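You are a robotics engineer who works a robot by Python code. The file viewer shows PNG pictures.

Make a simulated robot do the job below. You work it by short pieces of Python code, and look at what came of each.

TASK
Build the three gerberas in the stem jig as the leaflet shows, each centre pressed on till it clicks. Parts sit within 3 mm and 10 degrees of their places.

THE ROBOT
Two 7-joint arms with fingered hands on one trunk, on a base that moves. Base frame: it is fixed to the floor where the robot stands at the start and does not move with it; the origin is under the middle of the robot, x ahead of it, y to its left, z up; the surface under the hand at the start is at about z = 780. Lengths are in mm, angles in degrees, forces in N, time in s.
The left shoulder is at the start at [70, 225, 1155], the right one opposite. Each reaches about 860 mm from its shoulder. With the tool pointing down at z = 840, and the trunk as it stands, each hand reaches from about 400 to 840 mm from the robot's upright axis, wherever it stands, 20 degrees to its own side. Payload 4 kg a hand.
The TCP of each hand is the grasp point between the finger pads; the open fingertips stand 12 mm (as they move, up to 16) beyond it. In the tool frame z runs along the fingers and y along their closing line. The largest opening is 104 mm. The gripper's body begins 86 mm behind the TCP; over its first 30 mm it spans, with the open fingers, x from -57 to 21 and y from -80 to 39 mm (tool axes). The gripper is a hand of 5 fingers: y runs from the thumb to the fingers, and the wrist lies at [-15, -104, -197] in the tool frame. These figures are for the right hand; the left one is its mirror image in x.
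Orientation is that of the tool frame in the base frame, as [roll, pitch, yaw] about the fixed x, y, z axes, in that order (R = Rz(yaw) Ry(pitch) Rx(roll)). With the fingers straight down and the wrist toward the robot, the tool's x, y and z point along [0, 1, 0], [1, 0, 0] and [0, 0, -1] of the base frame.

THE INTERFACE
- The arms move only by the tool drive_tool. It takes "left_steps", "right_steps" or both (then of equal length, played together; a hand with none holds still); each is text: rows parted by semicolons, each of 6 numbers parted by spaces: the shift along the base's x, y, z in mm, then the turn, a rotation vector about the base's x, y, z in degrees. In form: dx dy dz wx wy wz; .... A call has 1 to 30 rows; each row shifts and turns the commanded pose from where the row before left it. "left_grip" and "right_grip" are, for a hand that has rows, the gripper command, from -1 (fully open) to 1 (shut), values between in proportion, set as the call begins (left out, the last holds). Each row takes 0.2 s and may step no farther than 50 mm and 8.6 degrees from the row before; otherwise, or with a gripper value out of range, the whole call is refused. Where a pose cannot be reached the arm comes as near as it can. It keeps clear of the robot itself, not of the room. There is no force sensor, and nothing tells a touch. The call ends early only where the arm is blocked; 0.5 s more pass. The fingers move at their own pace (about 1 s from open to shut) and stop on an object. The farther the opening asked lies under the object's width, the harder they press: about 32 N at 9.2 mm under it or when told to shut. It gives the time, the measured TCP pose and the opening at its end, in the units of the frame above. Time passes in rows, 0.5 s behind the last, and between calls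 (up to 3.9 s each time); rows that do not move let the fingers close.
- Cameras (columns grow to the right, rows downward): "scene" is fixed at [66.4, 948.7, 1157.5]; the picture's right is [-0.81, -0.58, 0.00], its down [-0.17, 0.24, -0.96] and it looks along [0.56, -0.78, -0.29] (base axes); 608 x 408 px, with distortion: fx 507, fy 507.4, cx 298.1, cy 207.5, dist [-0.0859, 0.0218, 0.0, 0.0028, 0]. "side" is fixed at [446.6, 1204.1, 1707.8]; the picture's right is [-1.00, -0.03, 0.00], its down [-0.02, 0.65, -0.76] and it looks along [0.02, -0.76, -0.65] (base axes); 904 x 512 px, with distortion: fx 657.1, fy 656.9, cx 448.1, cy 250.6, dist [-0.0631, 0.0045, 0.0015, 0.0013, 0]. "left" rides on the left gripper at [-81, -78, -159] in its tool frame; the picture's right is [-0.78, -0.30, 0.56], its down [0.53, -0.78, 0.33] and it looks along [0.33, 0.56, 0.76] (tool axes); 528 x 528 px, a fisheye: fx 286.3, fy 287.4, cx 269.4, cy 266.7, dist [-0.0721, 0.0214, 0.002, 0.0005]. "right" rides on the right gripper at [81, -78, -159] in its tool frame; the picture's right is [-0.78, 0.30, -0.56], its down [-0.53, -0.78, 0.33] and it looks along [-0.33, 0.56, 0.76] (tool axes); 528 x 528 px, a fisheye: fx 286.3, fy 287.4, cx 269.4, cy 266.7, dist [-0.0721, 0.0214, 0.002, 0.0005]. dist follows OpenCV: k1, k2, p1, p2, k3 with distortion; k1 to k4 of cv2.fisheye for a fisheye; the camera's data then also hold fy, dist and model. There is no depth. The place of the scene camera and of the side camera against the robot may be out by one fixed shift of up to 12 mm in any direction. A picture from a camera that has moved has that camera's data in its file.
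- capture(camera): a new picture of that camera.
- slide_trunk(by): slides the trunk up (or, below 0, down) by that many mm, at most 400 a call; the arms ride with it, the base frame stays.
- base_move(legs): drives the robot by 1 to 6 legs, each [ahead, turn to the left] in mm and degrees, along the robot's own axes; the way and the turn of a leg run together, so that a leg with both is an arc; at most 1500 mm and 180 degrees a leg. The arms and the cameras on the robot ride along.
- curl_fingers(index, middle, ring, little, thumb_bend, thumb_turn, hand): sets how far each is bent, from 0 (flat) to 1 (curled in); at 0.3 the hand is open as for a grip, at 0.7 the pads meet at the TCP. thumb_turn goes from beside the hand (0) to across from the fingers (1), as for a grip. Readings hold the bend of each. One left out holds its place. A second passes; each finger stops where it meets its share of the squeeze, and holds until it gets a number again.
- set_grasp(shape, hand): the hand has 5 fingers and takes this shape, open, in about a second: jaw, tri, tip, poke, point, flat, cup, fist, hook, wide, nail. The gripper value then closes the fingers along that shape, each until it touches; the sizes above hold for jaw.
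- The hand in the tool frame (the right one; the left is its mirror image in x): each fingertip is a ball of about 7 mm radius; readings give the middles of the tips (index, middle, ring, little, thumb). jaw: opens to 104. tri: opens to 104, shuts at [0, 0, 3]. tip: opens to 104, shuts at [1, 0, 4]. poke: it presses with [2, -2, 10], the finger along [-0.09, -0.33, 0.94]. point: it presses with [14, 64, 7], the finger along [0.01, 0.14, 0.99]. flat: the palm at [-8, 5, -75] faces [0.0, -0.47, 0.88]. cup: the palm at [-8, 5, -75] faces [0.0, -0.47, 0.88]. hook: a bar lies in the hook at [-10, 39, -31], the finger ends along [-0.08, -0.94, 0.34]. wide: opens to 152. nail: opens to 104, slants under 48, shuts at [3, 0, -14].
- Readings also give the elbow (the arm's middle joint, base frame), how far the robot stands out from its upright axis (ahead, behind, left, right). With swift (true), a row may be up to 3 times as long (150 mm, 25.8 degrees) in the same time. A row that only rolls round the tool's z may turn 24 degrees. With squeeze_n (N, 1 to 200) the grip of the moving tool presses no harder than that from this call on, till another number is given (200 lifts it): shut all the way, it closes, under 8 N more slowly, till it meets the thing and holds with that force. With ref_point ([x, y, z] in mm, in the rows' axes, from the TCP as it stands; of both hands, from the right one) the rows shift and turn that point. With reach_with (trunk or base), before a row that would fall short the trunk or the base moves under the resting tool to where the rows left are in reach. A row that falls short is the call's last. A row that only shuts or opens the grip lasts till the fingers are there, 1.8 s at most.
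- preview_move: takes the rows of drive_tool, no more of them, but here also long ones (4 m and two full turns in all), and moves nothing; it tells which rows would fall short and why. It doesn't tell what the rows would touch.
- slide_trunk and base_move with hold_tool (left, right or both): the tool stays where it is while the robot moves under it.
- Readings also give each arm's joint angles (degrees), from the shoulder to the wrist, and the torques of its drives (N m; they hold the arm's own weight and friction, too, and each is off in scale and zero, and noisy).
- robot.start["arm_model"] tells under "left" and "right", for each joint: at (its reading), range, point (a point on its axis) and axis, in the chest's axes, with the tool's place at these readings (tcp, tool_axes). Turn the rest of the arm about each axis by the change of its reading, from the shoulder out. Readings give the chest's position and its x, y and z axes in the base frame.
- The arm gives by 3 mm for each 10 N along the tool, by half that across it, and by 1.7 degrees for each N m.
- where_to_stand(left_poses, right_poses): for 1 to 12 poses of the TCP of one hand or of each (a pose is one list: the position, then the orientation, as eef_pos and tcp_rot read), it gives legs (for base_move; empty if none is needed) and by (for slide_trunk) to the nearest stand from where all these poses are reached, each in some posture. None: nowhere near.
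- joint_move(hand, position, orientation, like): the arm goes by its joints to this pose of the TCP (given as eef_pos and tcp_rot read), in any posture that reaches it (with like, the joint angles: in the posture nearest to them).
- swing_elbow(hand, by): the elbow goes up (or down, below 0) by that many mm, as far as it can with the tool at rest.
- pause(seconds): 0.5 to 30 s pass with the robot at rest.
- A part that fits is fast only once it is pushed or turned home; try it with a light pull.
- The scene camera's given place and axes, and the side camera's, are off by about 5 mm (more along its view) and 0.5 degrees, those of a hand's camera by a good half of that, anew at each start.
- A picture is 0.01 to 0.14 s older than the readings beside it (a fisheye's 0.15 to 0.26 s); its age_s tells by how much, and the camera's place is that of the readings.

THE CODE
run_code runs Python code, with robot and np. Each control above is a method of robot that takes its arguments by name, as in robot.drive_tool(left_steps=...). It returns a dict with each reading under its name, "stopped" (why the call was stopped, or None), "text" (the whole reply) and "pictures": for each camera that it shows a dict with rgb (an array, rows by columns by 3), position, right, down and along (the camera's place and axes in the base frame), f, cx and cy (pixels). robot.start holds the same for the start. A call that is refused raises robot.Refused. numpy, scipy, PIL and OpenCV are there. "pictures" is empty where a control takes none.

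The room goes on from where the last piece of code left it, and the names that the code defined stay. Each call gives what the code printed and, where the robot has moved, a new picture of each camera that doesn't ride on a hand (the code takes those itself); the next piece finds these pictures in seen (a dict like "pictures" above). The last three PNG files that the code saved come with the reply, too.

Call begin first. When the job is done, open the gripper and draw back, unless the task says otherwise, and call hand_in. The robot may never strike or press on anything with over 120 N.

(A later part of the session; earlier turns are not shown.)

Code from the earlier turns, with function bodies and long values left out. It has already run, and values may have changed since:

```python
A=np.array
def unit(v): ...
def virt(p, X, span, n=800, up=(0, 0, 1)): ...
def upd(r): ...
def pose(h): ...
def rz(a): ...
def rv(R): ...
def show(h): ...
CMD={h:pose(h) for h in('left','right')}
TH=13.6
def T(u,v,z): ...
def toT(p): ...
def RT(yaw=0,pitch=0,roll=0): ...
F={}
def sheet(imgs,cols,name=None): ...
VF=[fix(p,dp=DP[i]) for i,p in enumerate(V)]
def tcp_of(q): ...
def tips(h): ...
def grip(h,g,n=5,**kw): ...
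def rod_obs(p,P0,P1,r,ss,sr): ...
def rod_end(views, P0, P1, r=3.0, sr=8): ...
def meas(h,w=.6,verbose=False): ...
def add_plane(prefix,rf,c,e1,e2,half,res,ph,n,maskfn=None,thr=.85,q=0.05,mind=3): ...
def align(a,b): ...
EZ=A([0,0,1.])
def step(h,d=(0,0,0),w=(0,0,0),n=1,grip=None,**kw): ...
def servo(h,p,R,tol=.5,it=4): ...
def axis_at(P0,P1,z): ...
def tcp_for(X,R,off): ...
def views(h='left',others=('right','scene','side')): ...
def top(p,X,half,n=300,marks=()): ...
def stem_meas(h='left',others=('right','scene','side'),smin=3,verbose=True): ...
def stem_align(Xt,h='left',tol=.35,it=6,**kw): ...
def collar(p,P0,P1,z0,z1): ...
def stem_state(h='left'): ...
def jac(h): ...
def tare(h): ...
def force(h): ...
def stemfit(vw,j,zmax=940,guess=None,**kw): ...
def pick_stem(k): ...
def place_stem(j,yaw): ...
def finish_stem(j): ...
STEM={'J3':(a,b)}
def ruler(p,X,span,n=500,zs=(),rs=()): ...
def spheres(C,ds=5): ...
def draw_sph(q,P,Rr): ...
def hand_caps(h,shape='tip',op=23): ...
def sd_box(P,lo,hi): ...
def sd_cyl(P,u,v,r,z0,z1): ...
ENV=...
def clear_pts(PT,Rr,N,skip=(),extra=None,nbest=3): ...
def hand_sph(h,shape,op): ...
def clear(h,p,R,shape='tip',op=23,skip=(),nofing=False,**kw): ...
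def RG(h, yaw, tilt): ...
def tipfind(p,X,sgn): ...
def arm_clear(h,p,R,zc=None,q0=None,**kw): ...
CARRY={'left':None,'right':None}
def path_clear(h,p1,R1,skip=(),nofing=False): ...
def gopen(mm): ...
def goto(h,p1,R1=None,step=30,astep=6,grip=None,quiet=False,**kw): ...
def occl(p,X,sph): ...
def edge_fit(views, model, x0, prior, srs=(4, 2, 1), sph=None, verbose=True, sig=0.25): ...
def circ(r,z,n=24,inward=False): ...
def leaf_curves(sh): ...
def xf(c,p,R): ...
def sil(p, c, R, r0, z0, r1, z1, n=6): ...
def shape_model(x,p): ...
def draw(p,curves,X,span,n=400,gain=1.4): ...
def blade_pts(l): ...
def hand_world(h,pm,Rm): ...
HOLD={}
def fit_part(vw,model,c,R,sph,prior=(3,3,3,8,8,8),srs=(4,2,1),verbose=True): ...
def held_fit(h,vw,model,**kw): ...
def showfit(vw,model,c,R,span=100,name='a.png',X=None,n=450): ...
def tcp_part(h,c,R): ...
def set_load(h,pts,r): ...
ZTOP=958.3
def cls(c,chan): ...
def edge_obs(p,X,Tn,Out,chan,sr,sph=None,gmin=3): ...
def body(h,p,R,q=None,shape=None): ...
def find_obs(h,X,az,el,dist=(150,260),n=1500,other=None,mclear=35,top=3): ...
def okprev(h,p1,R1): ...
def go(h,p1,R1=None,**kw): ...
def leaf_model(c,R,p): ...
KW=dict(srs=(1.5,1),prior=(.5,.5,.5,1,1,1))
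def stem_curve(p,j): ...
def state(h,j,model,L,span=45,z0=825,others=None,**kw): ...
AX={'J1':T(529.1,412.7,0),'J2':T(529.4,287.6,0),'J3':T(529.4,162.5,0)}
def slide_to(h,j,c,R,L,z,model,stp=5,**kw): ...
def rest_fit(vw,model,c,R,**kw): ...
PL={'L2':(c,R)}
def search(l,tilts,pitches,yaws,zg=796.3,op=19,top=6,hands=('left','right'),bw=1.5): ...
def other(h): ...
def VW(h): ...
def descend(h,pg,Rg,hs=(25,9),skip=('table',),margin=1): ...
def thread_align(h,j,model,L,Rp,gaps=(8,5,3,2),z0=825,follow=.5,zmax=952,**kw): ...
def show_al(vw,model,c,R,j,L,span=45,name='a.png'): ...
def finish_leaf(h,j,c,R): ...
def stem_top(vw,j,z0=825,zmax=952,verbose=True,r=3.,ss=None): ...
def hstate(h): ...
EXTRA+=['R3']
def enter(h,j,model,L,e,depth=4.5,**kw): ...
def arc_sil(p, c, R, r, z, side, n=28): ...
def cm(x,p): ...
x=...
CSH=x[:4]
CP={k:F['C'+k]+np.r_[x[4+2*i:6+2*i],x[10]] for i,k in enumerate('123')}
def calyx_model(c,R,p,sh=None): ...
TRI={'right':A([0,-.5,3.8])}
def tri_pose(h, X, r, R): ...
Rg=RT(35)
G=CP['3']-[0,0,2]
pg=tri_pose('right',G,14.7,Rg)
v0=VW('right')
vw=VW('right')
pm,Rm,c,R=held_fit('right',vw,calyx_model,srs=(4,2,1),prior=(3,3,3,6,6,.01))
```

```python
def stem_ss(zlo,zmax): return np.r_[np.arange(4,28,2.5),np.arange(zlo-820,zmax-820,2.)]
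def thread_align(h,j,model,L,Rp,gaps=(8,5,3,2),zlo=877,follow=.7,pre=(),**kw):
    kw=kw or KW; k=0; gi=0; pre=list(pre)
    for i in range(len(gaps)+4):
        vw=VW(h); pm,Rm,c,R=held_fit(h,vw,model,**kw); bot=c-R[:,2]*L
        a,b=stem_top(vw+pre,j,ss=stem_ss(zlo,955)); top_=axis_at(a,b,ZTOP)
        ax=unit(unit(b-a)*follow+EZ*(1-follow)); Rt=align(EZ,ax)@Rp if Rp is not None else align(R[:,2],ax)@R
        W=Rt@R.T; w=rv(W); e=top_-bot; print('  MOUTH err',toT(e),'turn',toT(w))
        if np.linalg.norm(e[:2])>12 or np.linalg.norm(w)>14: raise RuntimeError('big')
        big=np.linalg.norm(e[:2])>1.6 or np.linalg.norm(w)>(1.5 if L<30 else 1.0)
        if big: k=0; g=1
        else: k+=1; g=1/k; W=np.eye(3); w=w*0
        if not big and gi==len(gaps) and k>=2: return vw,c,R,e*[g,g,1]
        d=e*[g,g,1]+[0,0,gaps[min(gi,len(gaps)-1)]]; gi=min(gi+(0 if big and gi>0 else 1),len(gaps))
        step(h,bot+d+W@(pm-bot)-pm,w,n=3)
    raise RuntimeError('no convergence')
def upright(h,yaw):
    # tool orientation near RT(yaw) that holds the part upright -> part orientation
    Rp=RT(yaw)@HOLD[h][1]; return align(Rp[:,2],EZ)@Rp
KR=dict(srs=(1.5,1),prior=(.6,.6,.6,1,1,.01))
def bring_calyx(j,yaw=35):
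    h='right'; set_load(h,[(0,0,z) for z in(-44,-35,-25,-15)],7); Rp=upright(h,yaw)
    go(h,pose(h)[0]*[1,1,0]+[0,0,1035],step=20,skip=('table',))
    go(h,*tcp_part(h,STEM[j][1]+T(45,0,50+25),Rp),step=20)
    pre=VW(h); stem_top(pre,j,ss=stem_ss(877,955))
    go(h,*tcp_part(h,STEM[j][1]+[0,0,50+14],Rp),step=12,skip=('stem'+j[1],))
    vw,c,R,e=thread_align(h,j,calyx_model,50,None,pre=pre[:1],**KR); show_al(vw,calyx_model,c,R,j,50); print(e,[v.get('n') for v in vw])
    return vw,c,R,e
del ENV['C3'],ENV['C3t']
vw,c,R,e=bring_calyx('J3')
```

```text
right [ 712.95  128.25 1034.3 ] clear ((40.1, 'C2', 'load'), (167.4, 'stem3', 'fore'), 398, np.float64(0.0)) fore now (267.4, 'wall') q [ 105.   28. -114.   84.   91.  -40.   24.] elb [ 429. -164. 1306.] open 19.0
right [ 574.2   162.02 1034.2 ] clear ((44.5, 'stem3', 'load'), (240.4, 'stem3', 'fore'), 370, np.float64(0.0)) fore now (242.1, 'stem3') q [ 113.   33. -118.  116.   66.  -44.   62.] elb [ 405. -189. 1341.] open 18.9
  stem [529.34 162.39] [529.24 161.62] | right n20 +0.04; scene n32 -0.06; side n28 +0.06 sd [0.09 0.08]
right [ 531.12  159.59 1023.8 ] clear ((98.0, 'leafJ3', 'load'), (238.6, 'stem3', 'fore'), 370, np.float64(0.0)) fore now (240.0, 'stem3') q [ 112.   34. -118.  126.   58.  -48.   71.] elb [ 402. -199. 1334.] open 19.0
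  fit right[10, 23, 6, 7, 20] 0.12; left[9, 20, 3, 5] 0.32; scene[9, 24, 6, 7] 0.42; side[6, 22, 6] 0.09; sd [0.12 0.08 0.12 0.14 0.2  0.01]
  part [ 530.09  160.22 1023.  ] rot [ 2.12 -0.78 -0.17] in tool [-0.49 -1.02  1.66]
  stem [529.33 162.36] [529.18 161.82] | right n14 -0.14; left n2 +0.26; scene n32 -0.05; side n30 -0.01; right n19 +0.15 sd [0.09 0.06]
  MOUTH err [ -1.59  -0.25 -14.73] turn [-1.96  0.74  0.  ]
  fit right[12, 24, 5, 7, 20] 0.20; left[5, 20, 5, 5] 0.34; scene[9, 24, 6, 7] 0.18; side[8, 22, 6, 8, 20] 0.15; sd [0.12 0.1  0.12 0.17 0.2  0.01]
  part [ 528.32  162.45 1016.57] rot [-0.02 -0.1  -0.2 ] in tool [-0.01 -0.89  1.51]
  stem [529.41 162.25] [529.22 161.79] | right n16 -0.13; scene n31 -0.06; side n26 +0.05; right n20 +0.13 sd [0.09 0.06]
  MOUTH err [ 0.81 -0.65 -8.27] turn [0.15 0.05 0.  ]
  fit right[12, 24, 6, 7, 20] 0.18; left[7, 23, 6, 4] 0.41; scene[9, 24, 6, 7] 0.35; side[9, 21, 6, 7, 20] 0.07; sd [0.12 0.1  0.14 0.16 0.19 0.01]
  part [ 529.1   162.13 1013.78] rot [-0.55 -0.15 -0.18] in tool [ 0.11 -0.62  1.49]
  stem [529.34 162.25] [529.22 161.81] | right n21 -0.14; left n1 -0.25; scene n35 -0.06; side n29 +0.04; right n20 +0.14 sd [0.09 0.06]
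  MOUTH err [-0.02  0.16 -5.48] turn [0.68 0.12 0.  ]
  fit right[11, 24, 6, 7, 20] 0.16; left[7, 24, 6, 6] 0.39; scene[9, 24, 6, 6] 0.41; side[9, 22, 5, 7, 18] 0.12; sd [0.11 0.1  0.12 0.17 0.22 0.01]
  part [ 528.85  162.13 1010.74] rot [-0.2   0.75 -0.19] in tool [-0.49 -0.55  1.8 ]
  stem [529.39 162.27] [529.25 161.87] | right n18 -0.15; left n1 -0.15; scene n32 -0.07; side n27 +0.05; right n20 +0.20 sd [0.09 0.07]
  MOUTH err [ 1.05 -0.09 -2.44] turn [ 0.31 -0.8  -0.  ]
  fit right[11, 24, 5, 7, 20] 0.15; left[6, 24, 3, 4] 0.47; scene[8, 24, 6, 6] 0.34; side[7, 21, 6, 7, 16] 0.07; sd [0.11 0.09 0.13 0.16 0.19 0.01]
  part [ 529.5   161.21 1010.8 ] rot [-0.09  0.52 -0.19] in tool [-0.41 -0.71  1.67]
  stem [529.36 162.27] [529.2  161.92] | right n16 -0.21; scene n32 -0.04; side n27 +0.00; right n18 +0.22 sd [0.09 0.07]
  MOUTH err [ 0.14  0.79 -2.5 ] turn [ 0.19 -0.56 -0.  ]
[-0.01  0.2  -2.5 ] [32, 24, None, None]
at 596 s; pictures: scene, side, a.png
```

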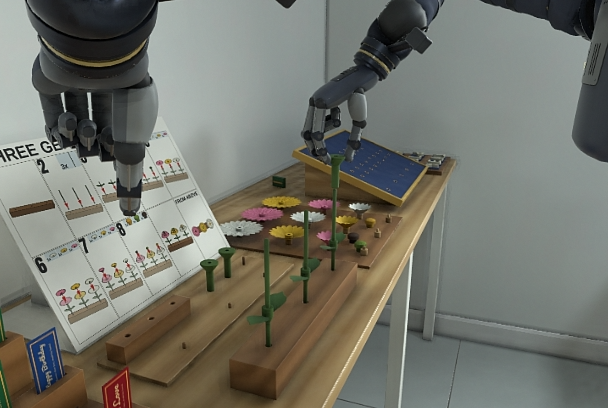

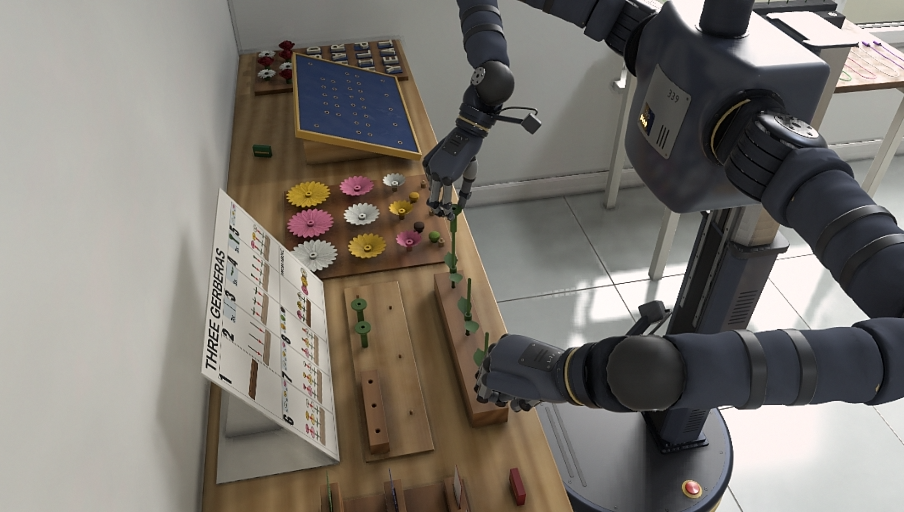

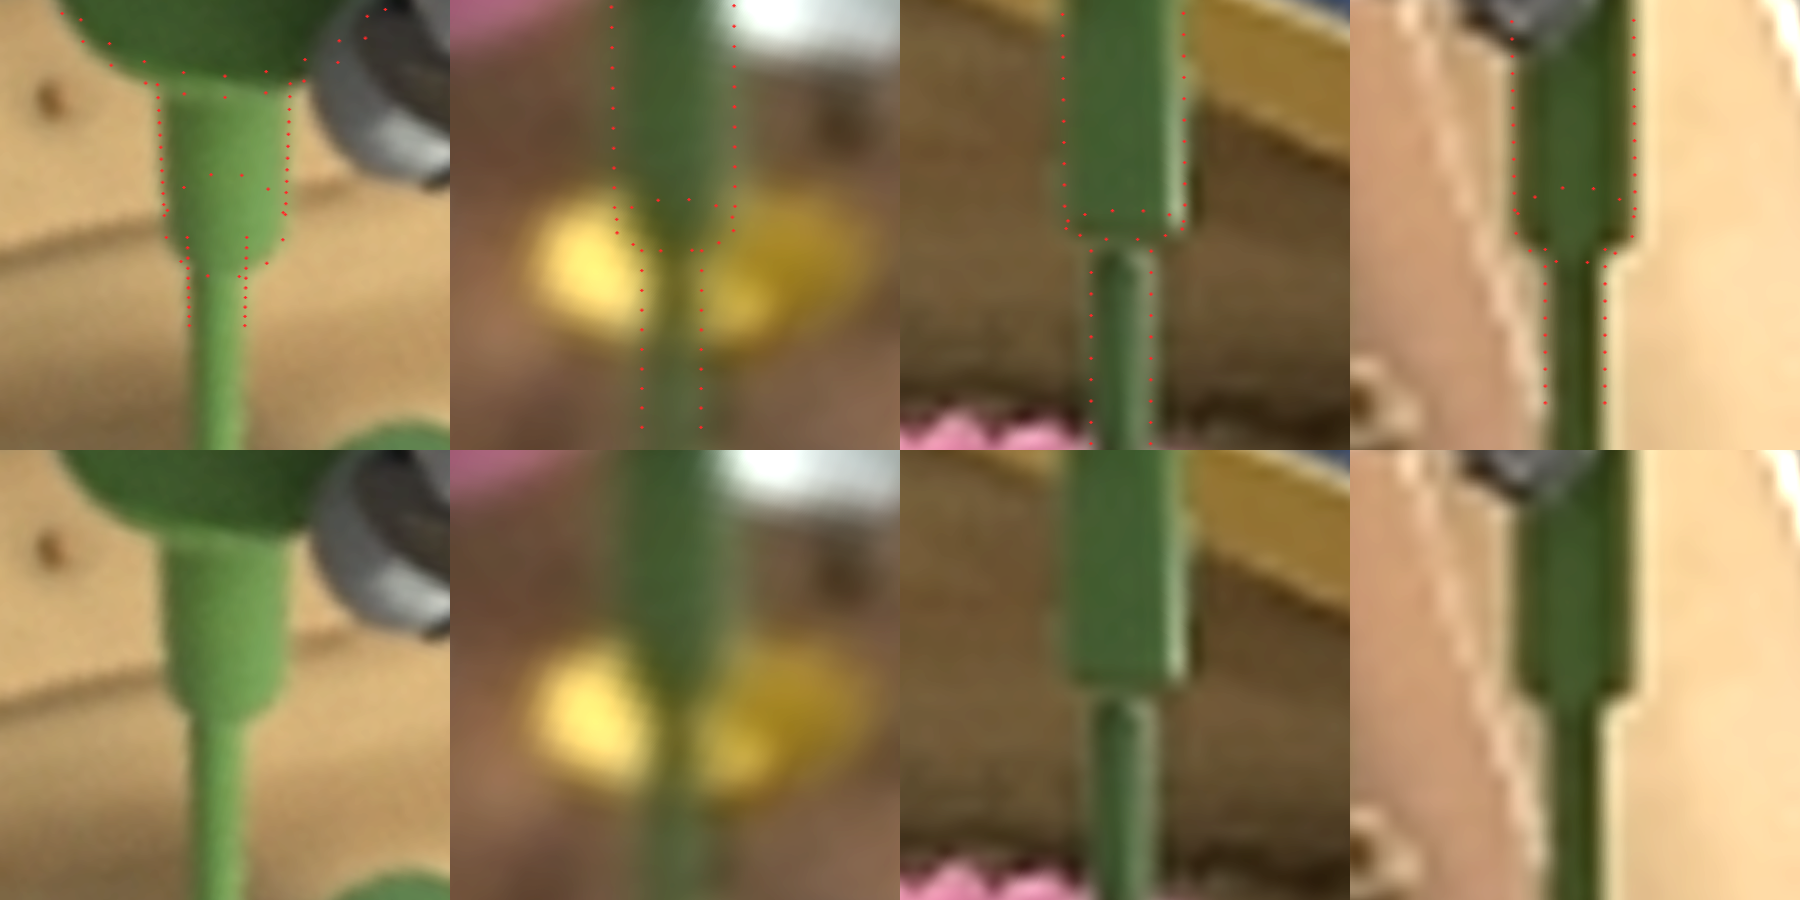

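```python
def state(h,j,model,L,span=45,zlo=877,**kw):
    vw=VW(h); kw=kw or dict(srs=(2,1),prior=(1,1,1,2,2,2 if model is leaf_model else .01))
    pm,Rm,c,R=held_fit(h,vw,model,**kw); bot=c-R[:,2]*L
    a,b=stem_top(vw,j,ss=stem_ss(zlo,min(955,bot[2]-3))); print('  mouth z',bot[2].round(1),'off',toT(axis_at(a,b,bot[2])-bot)[:2],'force',force(h))
    X=c-[0,0,L*.8]
    sheet([draw(p,model(c,R,p)+[stem_curve(p,j)],X,span,450) for p in vw]+[draw(p,[],X,span,450) for p in vw],4,'a.png')
    return vw,c,R
def lower(h,j,c,R,L,z,model,stp=5,**kw):
    # guide the part down, its axis onto the jig hole's upright
    bot=c-R[:,2]*L; W=align(R[:,2],EZ); w=rv(W)
    if np.linalg.norm(w)<.5: W=np.eye(3); w=w*0
    pm=CMD[h][0]; d=AX[j]+[0,0,z]+W@(pm-bot)-pm; CARRY[h]=None
    cl=path_clear(h,pm+d,CMD[h][1],nofing=True); print('clear',cl)
    if cl[0][0]<1.5 or cl[1][0]<5 or cl[2]<15: raise RuntimeError('clearance')
    okprev(h,pm+d,CMD[h][1]); tare(h)
    step(h,d,w,n=int(min(30,max(3,np.ceil(np.linalg.norm(d)/stp)))))
    c0=HOLD[h][0].copy(); out=state(h,j,model,L,**kw)
    if np.linalg.norm(HOLD[h][0]-c0)>1.8: raise RuntimeError('slipped')
    return out
def finish_calyx(j,c,R):
    h='right'
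    for z in(935,900,878,872.3): vw,c,R=lower(h,j,c,R,50,z,calyx_model,span=70)
    grip(h,gopen(42),n=5); step(h,(0,0,12),n=3); go(h,CMD[h][0]+[0,0,70],margin=3,step=15)
    vw=VW(h); c,R=rest_fit(vw,calyx_model,c,R,srs=(3,1.5,1),prior=(3,3,3,5,5,.01)); stem_top(vw,j,ss=stem_ss(926,956)); showfit(vw,calyx_model,c,R,130,name='b.png',X=c-[0,0,20]); PL['C'+j[1]]=(c,R)
    u,v,_=toT(AX[j]); ENV['cal'+j]=('c',u,v,15,905,922.5); ENV['calt'+j]=('c',u,v,6,872,910)
vw,c,R=enter('right','J3',calyx_model,50,T(.1,.45,-2.5))
finish_calyx('J3',c,R)
```

```text
fit right[11, 23, 6, 7, 20] 0.19; left[9, 24, 6, 5] 0.33; scene[9, 24, 6, 7] 0.29; side[6, 22, 6, 7, 19] 0.11; sd [0.12 0.1  0.11 0.16 0.21 0.01]
  part [ 529.75  161.94 1003.91] rot [-0.96  0.1  -0.18] in tool [-0.54 -0.81  1.23]
  stem [529.5  162.41] [529.61 161.57] | right n14 +0.00; left n3 +0.28; scene n30 -0.04; side n23 +0.03 sd [0.09 0.09]
  mouth z 953.9 off [-0.06  0.5 ] force [ 0.03 -0.37 -0.34]
slip 0.47
clear ((37.7, 'stem3', np.str_('thb1')), (203.4, 'stem3', 'fore'), 370, np.float64(0.0))
  fit right[13, 24, 5, 7, 20] 0.16; left[6, 24, 5, 6] 0.50; scene[9, 24, 5, 7] 0.26; side[8, 21, 6, 7, 18] 0.11; sd [0.12 0.08 0.14 0.14 0.21 0.01]
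  part [529.39 162.74 985.04] rot [ 0.02 -0.04 -0.15] in tool [-0.84 -0.76  1.57]
  stem [529.34 162.53] [529.44 162.52] | right n9 +0.22; scene n22 -0.08; side n21 +0.05 sd [0.13 0.15]
  mouth z 935.0 off [ 0.   -0.24] force [ 1.27  1.93 -1.81]
clear ((13.8, 'stem3', np.str_('thb1')), (171.9, 'stem3', 'fore'), 376, np.float64(0.0))
  fit right[11, 24, 5, 7, 13] 0.12; left[7, 20, 3] 0.47; scene[9, 24, 6, 7] 0.38; side[8, 21, 2, 7, 18] 0.15; sd [0.14 0.09 0.13 0.15 0.24 0.01]
  part [529.38 161.92 949.67] rot [ 0.18 -0.32 -0.13] in tool [-0.92 -0.99  1.47]
  stem [529.49 162.18] [530.08 160.46] | right n4 -0.02; scene n13 -0.03; side n3 +0.59 sd [0.58 0.68]
  mouth z 899.7 off [ 0.17 -0.89] force [ 1.96  0.74 -1.44]
clear ((12.7, 'stem3', np.str_('thb1')), (153.1, 'stem3', 'fore'), 379, np.float64(0.0))
  fit right[10, 24, 0, 7, 14] 0.13; left[10, 17, 3] 0.23; scene[9, 21, 2, 7] 0.19; side[8, 14, 4, 7, 17] 0.09; sd [0.13 0.08 0.13 0.16 0.24 0.01]
  part [529.16 162.5  928.16] rot [ 0.16  0.4  -0.12] in tool [-1.04 -0.79  1.51]
  stem [529.44 162.3 ] [529.72 161.29] | right n5 +0.03; scene n10 -0.03; side n1 +0.52 sd [0.76 0.75]
  mouth z 878.2 off [ 0.75 -0.76] force [-0.03 -0.76  0.32]
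clear ((12.3, 'stem3', np.str_('thb1')), (148.0, 'stem3', 'fore'), 380, np.float64(0.0))
  fit right[11, 20, 1, 7, 16] 0.22; left[9, 17, 3] 0.51; scene[7, 19, 4, 7] 0.25; side[9, 20, 4, 7, 14] 0.18; sd [0.17 0.09 0.16 0.21 0.29 0.01]
  part [528.69 162.86 921.58] rot [ 0.49  0.62 -0.11] in tool [-0.79 -0.85  1.87]
  stem [529.3  162.45] [528.86 161.87] | right n9 +0.05; scene n10 -0.01; side n1 +0.47 sd [0.72 0.62]
  mouth z 871.6 off [ 0.98 -1.05] force [ 1.2   2.16 -1.25]
right open 41.8 bend [0.54, 0.54, 0.95, 0.96, 0.54, 1.0] tips [[9.2, 27.8, 3.8], [-8.2, 27.6, 3.2], [-24.8, -6.0, -56.2], [-36.3, -8.3, -62.6], [0.1, -30.2, 2.8]]
right [ 528.62  163.28 1005.5 ] clear ((17.9, 'stem3', 'thb2'), (189.0, 'stem3', 'fore'), 369, np.float64(0.0)) fore now (223.7, 'stem3') q [ 110.   33. -119.  125.   55.  -48.   73.] elb [ 411. -192. 1328.] open 41.8
  fit right[14, 8, 1, 10, 15] 0.22; left[12, 17, 2] 0.31; scene[13, 19, 3, 10] 0.15; side[15, 20, 4, 12, 20] 0.12; sd [0.1  0.1  0.12 0.24 0.21 0.01]
  rest [528.77 162.99 922.01] rot [-0.14  0.3  -0.11]
  stem [529.34 162.6 ] [528.92 162.63] | right n5 +0.03; left n1 -0.90; scene n17 -0.04; side n15 -0.03 sd [0.11 0.15]
at 612 s; pictures: scene, side, a.png, b.png
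```

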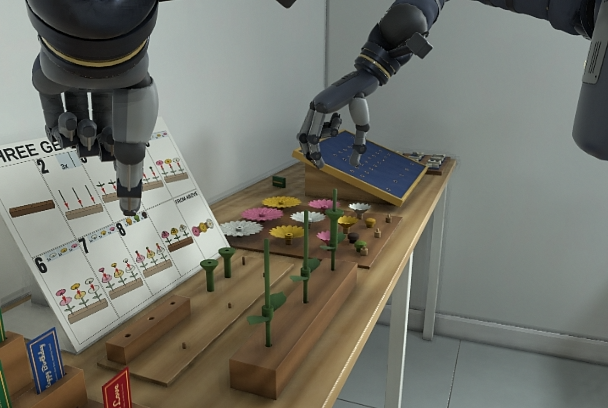

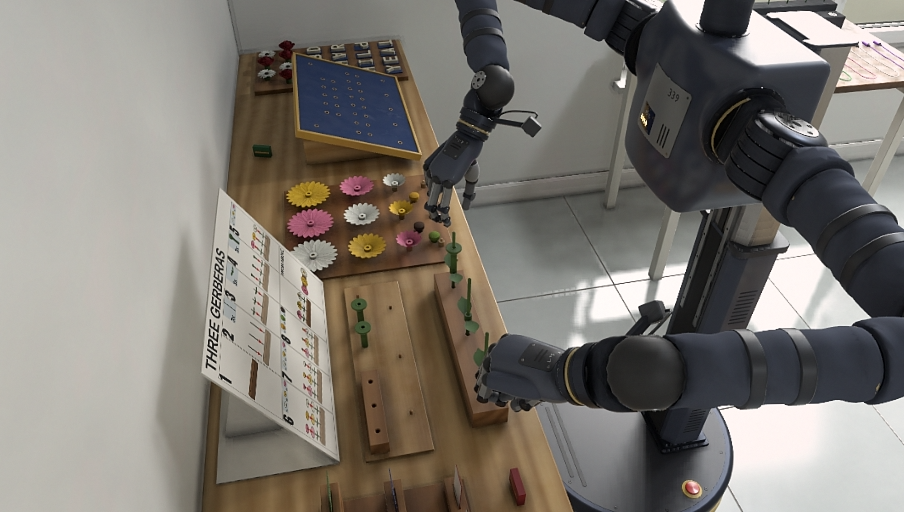

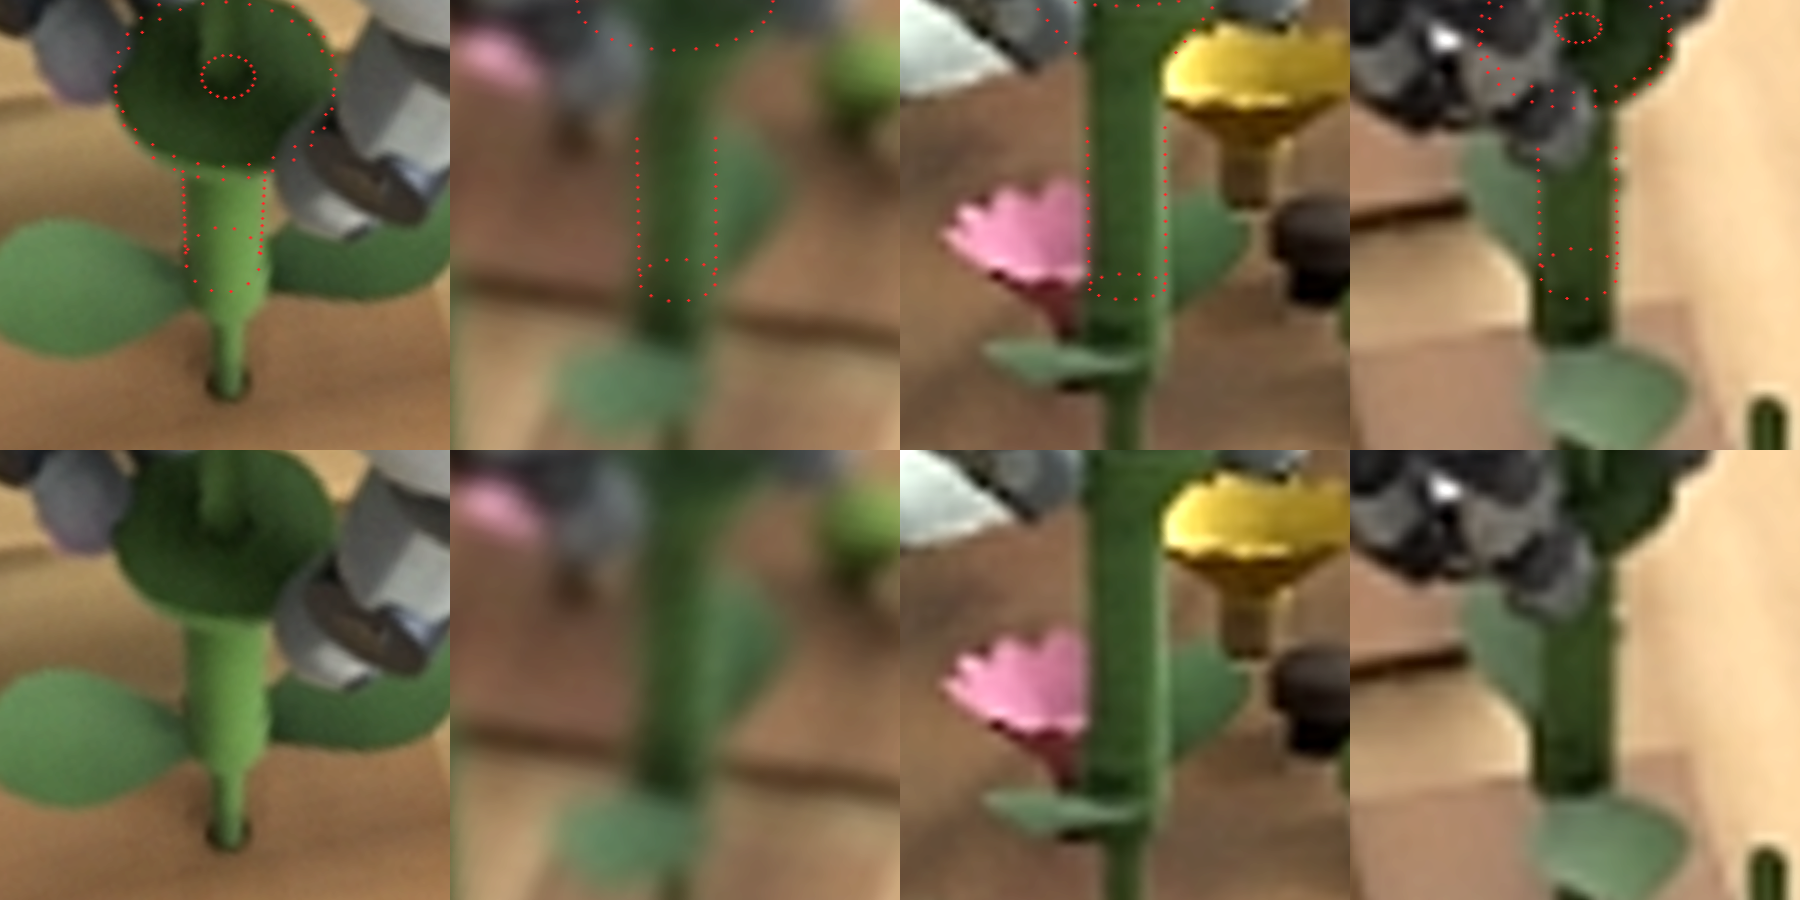

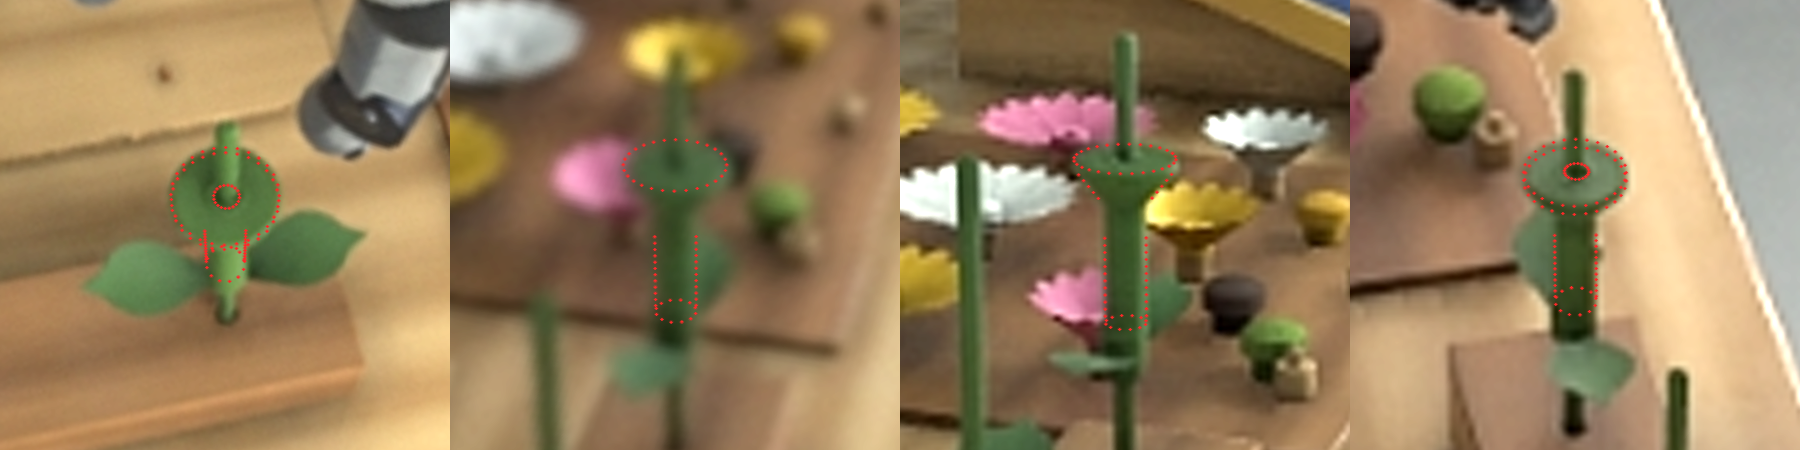

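```python
import inspect
def pick_calyx_a(k):
    h='right'; CARRY[h]=None
    go(h,pose(h)[0]*[1,1,0]+[0,0,1040],step=20)
    Rg=RT(35); G=CP[k]-[0,0,2]; pg=tri_pose(h,G,14.7,Rg)
    go(h,pg*[1,1,0]+[0,0,1040],Rg); go(h,pg+[0,0,150],Rg); go(h,pg+[0,0,60],Rg)
    descend(h,pg,Rg,hs=(22,),skip=('table','C'+k,'C'+k+'t'))
    v0=VW(h)
    if 'C'+k in EXTRA: EXTRA.remove('C'+k)
    pm,Rm=tcp_of(v0[0]); HOLD[h]=(Rm.T@(CP[k]-pm),Rm.T@rz(TH))
    showfit(v0,calyx_model,CP[k],rz(TH),130,name='a.png',X=CP[k]-[0,0,10])
def pick_calyx_b(k):
    h='right'
    grip(h,1,n=6,squeeze_n=5); step(h,(0,0,12),n=6); step(h,(0,0,25),n=4)
    vw=VW(h); pm,Rm,c,R=held_fit(h,vw,calyx_model,srs=(4,2,1),prior=(3,3,3,6,6,.01))
    showfit(vw,calyx_model,c,R,130,name='b.png',X=c-[0,0,20])
    del ENV['C'+k],ENV['C'+k+'t']
pick_calyx_a('2')
```

```text
right [ 528.88  163.94 1040.6 ] clear ((53.2, 'stem3', 'thb2'), (254.4, 'stem3', 'fore'), 366, np.float64(0.0)) fore now (255.9, 'stem3') q [ 115.   34. -117.  125.   63.  -49.   69.] elb [ 399. -196. 1351.] open 41.8
right [ 713.37  187.   1041.3 ] clear ((71.7, 'stem3', 'thb2'), (242.4, 'stem3', 'fore'), 357, np.float64(0.0)) fore now (260.4, 'stem3') q [ 106.   19. -114.   80.   91.  -41.   29.] elb [ 447. -117. 1313.] open 41.9
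right [713.78 188.24 987.9 ] clear ((115.0, 'leaflet6', 'mid2'), (211.3, 'stem3', 'fore'), 349, np.float64(0.0)) fore now (211.3, 'stem3') q [ 101.   18. -117.   79.   86.  -36.   32.] elb [ 454. -113. 1288.] open 41.9
right [713.2  187.97 897.8 ] clear ((52.8, 'C2', 'idx2'), (135.8, 'stem3', 'fore'), 347, np.float64(0.0)) fore now (133.7, 'stem3') q [  93.   15. -122.   74.   76.  -28.   40.] elb [ 461.  -98. 1241.] open 41.9
right [715.43 188.25 858.5 ] clear ((25.1, 'C1', 'idx2'), (108.7, 'stem3', 'fore'), 352, np.float64(0.0)) fore now (108.8, 'stem3') q [  88.   14. -122.   70.   74.  -26.   39.] elb [ 461.  -89. 1214.] open 41.9
  servo [-0.51 -0.97 -0.66] [-0.2   0.01 -0.19] 37
  servo [0.09 0.18 0.75] [ 0.25 -0.11  0.16] 38
at grasp, off [-0.05 -0.01 -0.3 ] force [ 0.71 -0.08 -1.18]
at 622 s; pictures: scene, side, a.png
```

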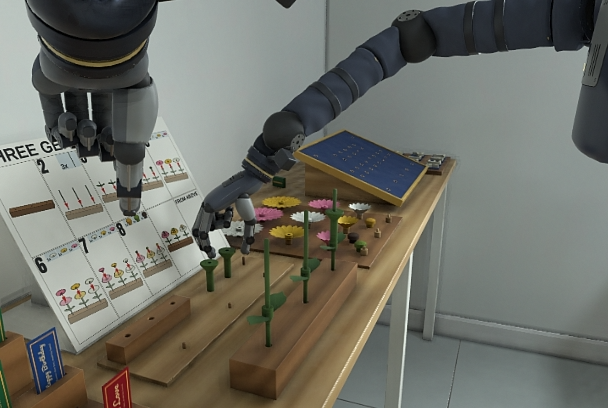

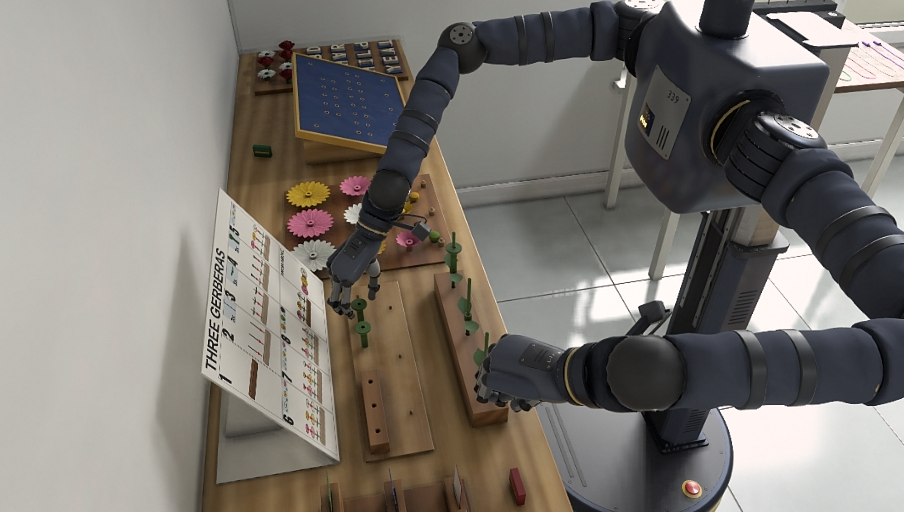

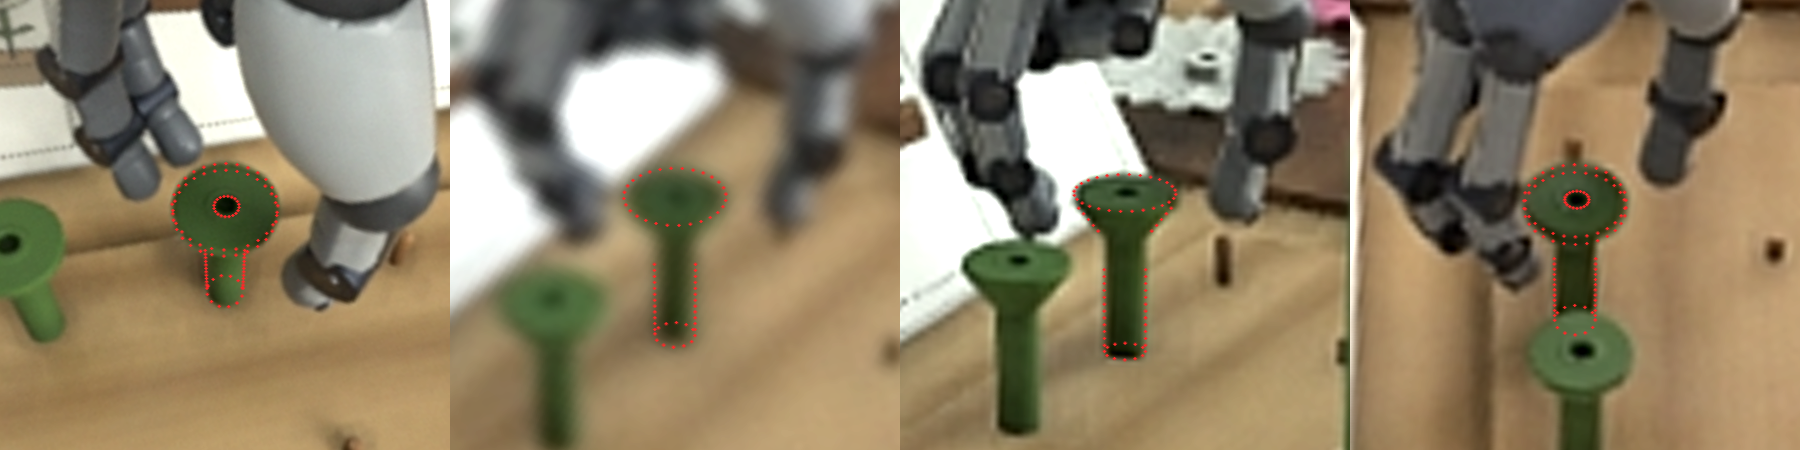

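```python
pick_calyx_b('2')
vw,c,R,e=bring_calyx('J2')
```

```text
right open 22.0 bend [0.62, 0.6, 1.0, 1.0, 0.62, 1.0] tips [[9.5, 18.0, 4.3], [-7.8, 19.9, 3.1], [-24.5, -5.6, -64.3], [-36.4, -6.2, -69.2], [0.0, -19.1, 2.5]]
  fit right[13, 23, 6, 6, 20] 0.19; left[11, 24, 4] 0.59; scene[9, 24, 6, 7] 0.19; side[11, 21, 7, 8, 20] 0.12; sd [0.12 0.08 0.12 0.15 0.21 0.01]
  part [714.05 186.57 873.26] rot [0.66 0.41 0.01] in tool [-1.49 -0.11  1.32]
right [ 714.5   189.09 1035.5 ] clear ((39.4, 'C1', 'load'), (144.5, 'stem3', 'fore'), 338, np.float64(0.0)) fore now (255.3, 'stem3') q [ 105.   19. -114.   80.   90.  -41.   30.] elb [ 446. -117. 1308.] open 20.8
right [ 572.58  288.86 1033.6 ] clear ((44.2, 'stem2', 'load'), (232.7, 'stem3', 'fore'), 242, np.float64(0.0)) fore now (238.5, 'stem3') q [ 113.   10. -115.  103.   70.  -47.   71.] elb [ 445.  -63. 1356.] open 20.7
  stem [529.4  287.31] [528.42 287.71] | right n19 +0.18; left n1 -0.03; scene n24 -0.19; side n23 +0.23 sd [0.1  0.11]
right [ 527.32  288.91 1023.9 ] clear ((98.0, 'leafJ2', 'load'), (236.6, 'stem3', 'fore'), 242, np.float64(0.0)) fore now (237.4, 'stem3') q [ 113.    9. -115.  111.   64.  -50.   81.] elb [ 443.  -63. 1356.] open 22.3
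  fit right[11, 24, 5, 6, 20] 0.21; left[6, 22, 5, 4] 0.34; scene[8, 24, 6, 7] 0.18; side[6, 18, 6, 5, 12] 0.15; sd [0.13 0.09 0.11 0.16 0.23 0.01]
  part [ 529.59  286.85 1022.65] rot [0.15 2.26 0.36] in tool [-2.45 -0.02  1.12]
  stem [529.39 287.29] [528.41 287.58] | right n36 +0.05; left n1 -0.91; scene n21 -0.23; side n25 +0.24; right n18 +0.13 sd [0.1  0.07]
  MOUTH err [  0.78   0.61 -14.39] turn [-0.22 -2.54  0.  ]
  fit right[11, 24, 5, 6, 20] 0.16; left[10, 23, 6, 5] 0.33; scene[7, 24, 6, 6] 0.23; side[6, 18, 6, 7, 10] 0.09; sd [0.12 0.09 0.11 0.16 0.21 0.01]
  part [ 527.89  287.09 1016.57] rot [ 0.56 -1.35  0.35] in tool [-2.33 -0.2   1.33]
  stem [529.53 287.08] [528.41 287.51] | right n31 +0.15; scene n25 -0.18; side n22 +0.28; right n17 +0.00 sd [0.1  0.07]
  MOUTH err [-0.67 -0.06 -8.28] turn [-0.69  1.02 -0.01]
  fit right[10, 24, 6, 6, 20] 0.15; left[11, 23, 5] 0.52; scene[5, 24, 5, 5] 0.22; side[6, 17, 6, 6, 10] 0.11; sd [0.14 0.08 0.14 0.15 0.22 0.01]
  part [ 528.14  288.   1013.96] rot [-0.33 -0.68  0.35] in tool [-2.21 -0.37  1.16]
  stem [529.38 287.35] [528.4 287.7] | right n33 +0.01; scene n24 -0.18; side n25 +0.21; right n18 +0.20 sd [0.09 0.07]
  MOUTH err [-0.35 -0.01 -5.67] turn [0.23 0.4  0.  ]
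  fit right[10, 24, 5, 6, 20] 0.17; left[11, 23, 5] 0.44; scene[9, 24, 6, 6] 0.27; side[6, 17, 6, 7, 11] 0.10; sd [0.13 0.1  0.12 0.17 0.21 0.01]
  part [ 528.35  288.21 1012.77] rot [-0.26 -0.62  0.35] in tool [-2.27 -0.31  1.37]
  stem [529.49 287.05] [528.36 287.85] | right n29 +0.01; scene n23 -0.22; side n27 +0.14; right n20 +0.20 sd [0.09 0.08]
  MOUTH err [-0.54 -0.14 -4.48] turn [ 0.02  0.29 -0.  ]
  fit right[12, 24, 6, 6, 20] 0.20; left[11, 22, 5] 0.44; scene[9, 24, 5, 7] 0.27; side[5, 15, 6, 6, 11] 0.15; sd [0.14 0.09 0.12 0.16 0.22 0.01]
  part [ 527.27  287.9  1011.56] rot [-0.28 -0.99  0.38] in tool [-2.19 -0.44  1.07]
  stem [529.41 287.24] [528.42 287.64] | right n31 +0.05; left n1 -1.07; scene n24 -0.23; side n24 +0.25; right n20 +0.12 sd [0.1  0.07]
  MOUTH err [ 0.29 -0.02 -3.27] turn [ 0.16  0.7  -0.  ]
  fit right[11, 24, 5, 6, 20] 0.23; left[10, 22, 6] 0.45; scene[9, 24, 6, 6] 0.27; side[6, 18, 6, 7, 12] 0.15; sd [0.14 0.12 0.13 0.19 0.23 0.01]
  part [ 527.32  288.95 1010.33] rot [-0.69 -0.81  0.36] in tool [-1.63 -0.29  0.84]
  stem [529.35 287.37] [528.43 287.82] | right n30 -0.04; left n1 -0.55; scene n22 -0.21; side n23 +0.16; right n20 +0.24 sd [0.09 0.08]
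  MOUTH err [ 0.41 -0.53 -2.04] turn [0.56 0.54 0.  ]
[ 0.13 -0.1  -2.04] [22, 23, None, None]
at 642 s; pictures: scene, side, b.png, a.png
```

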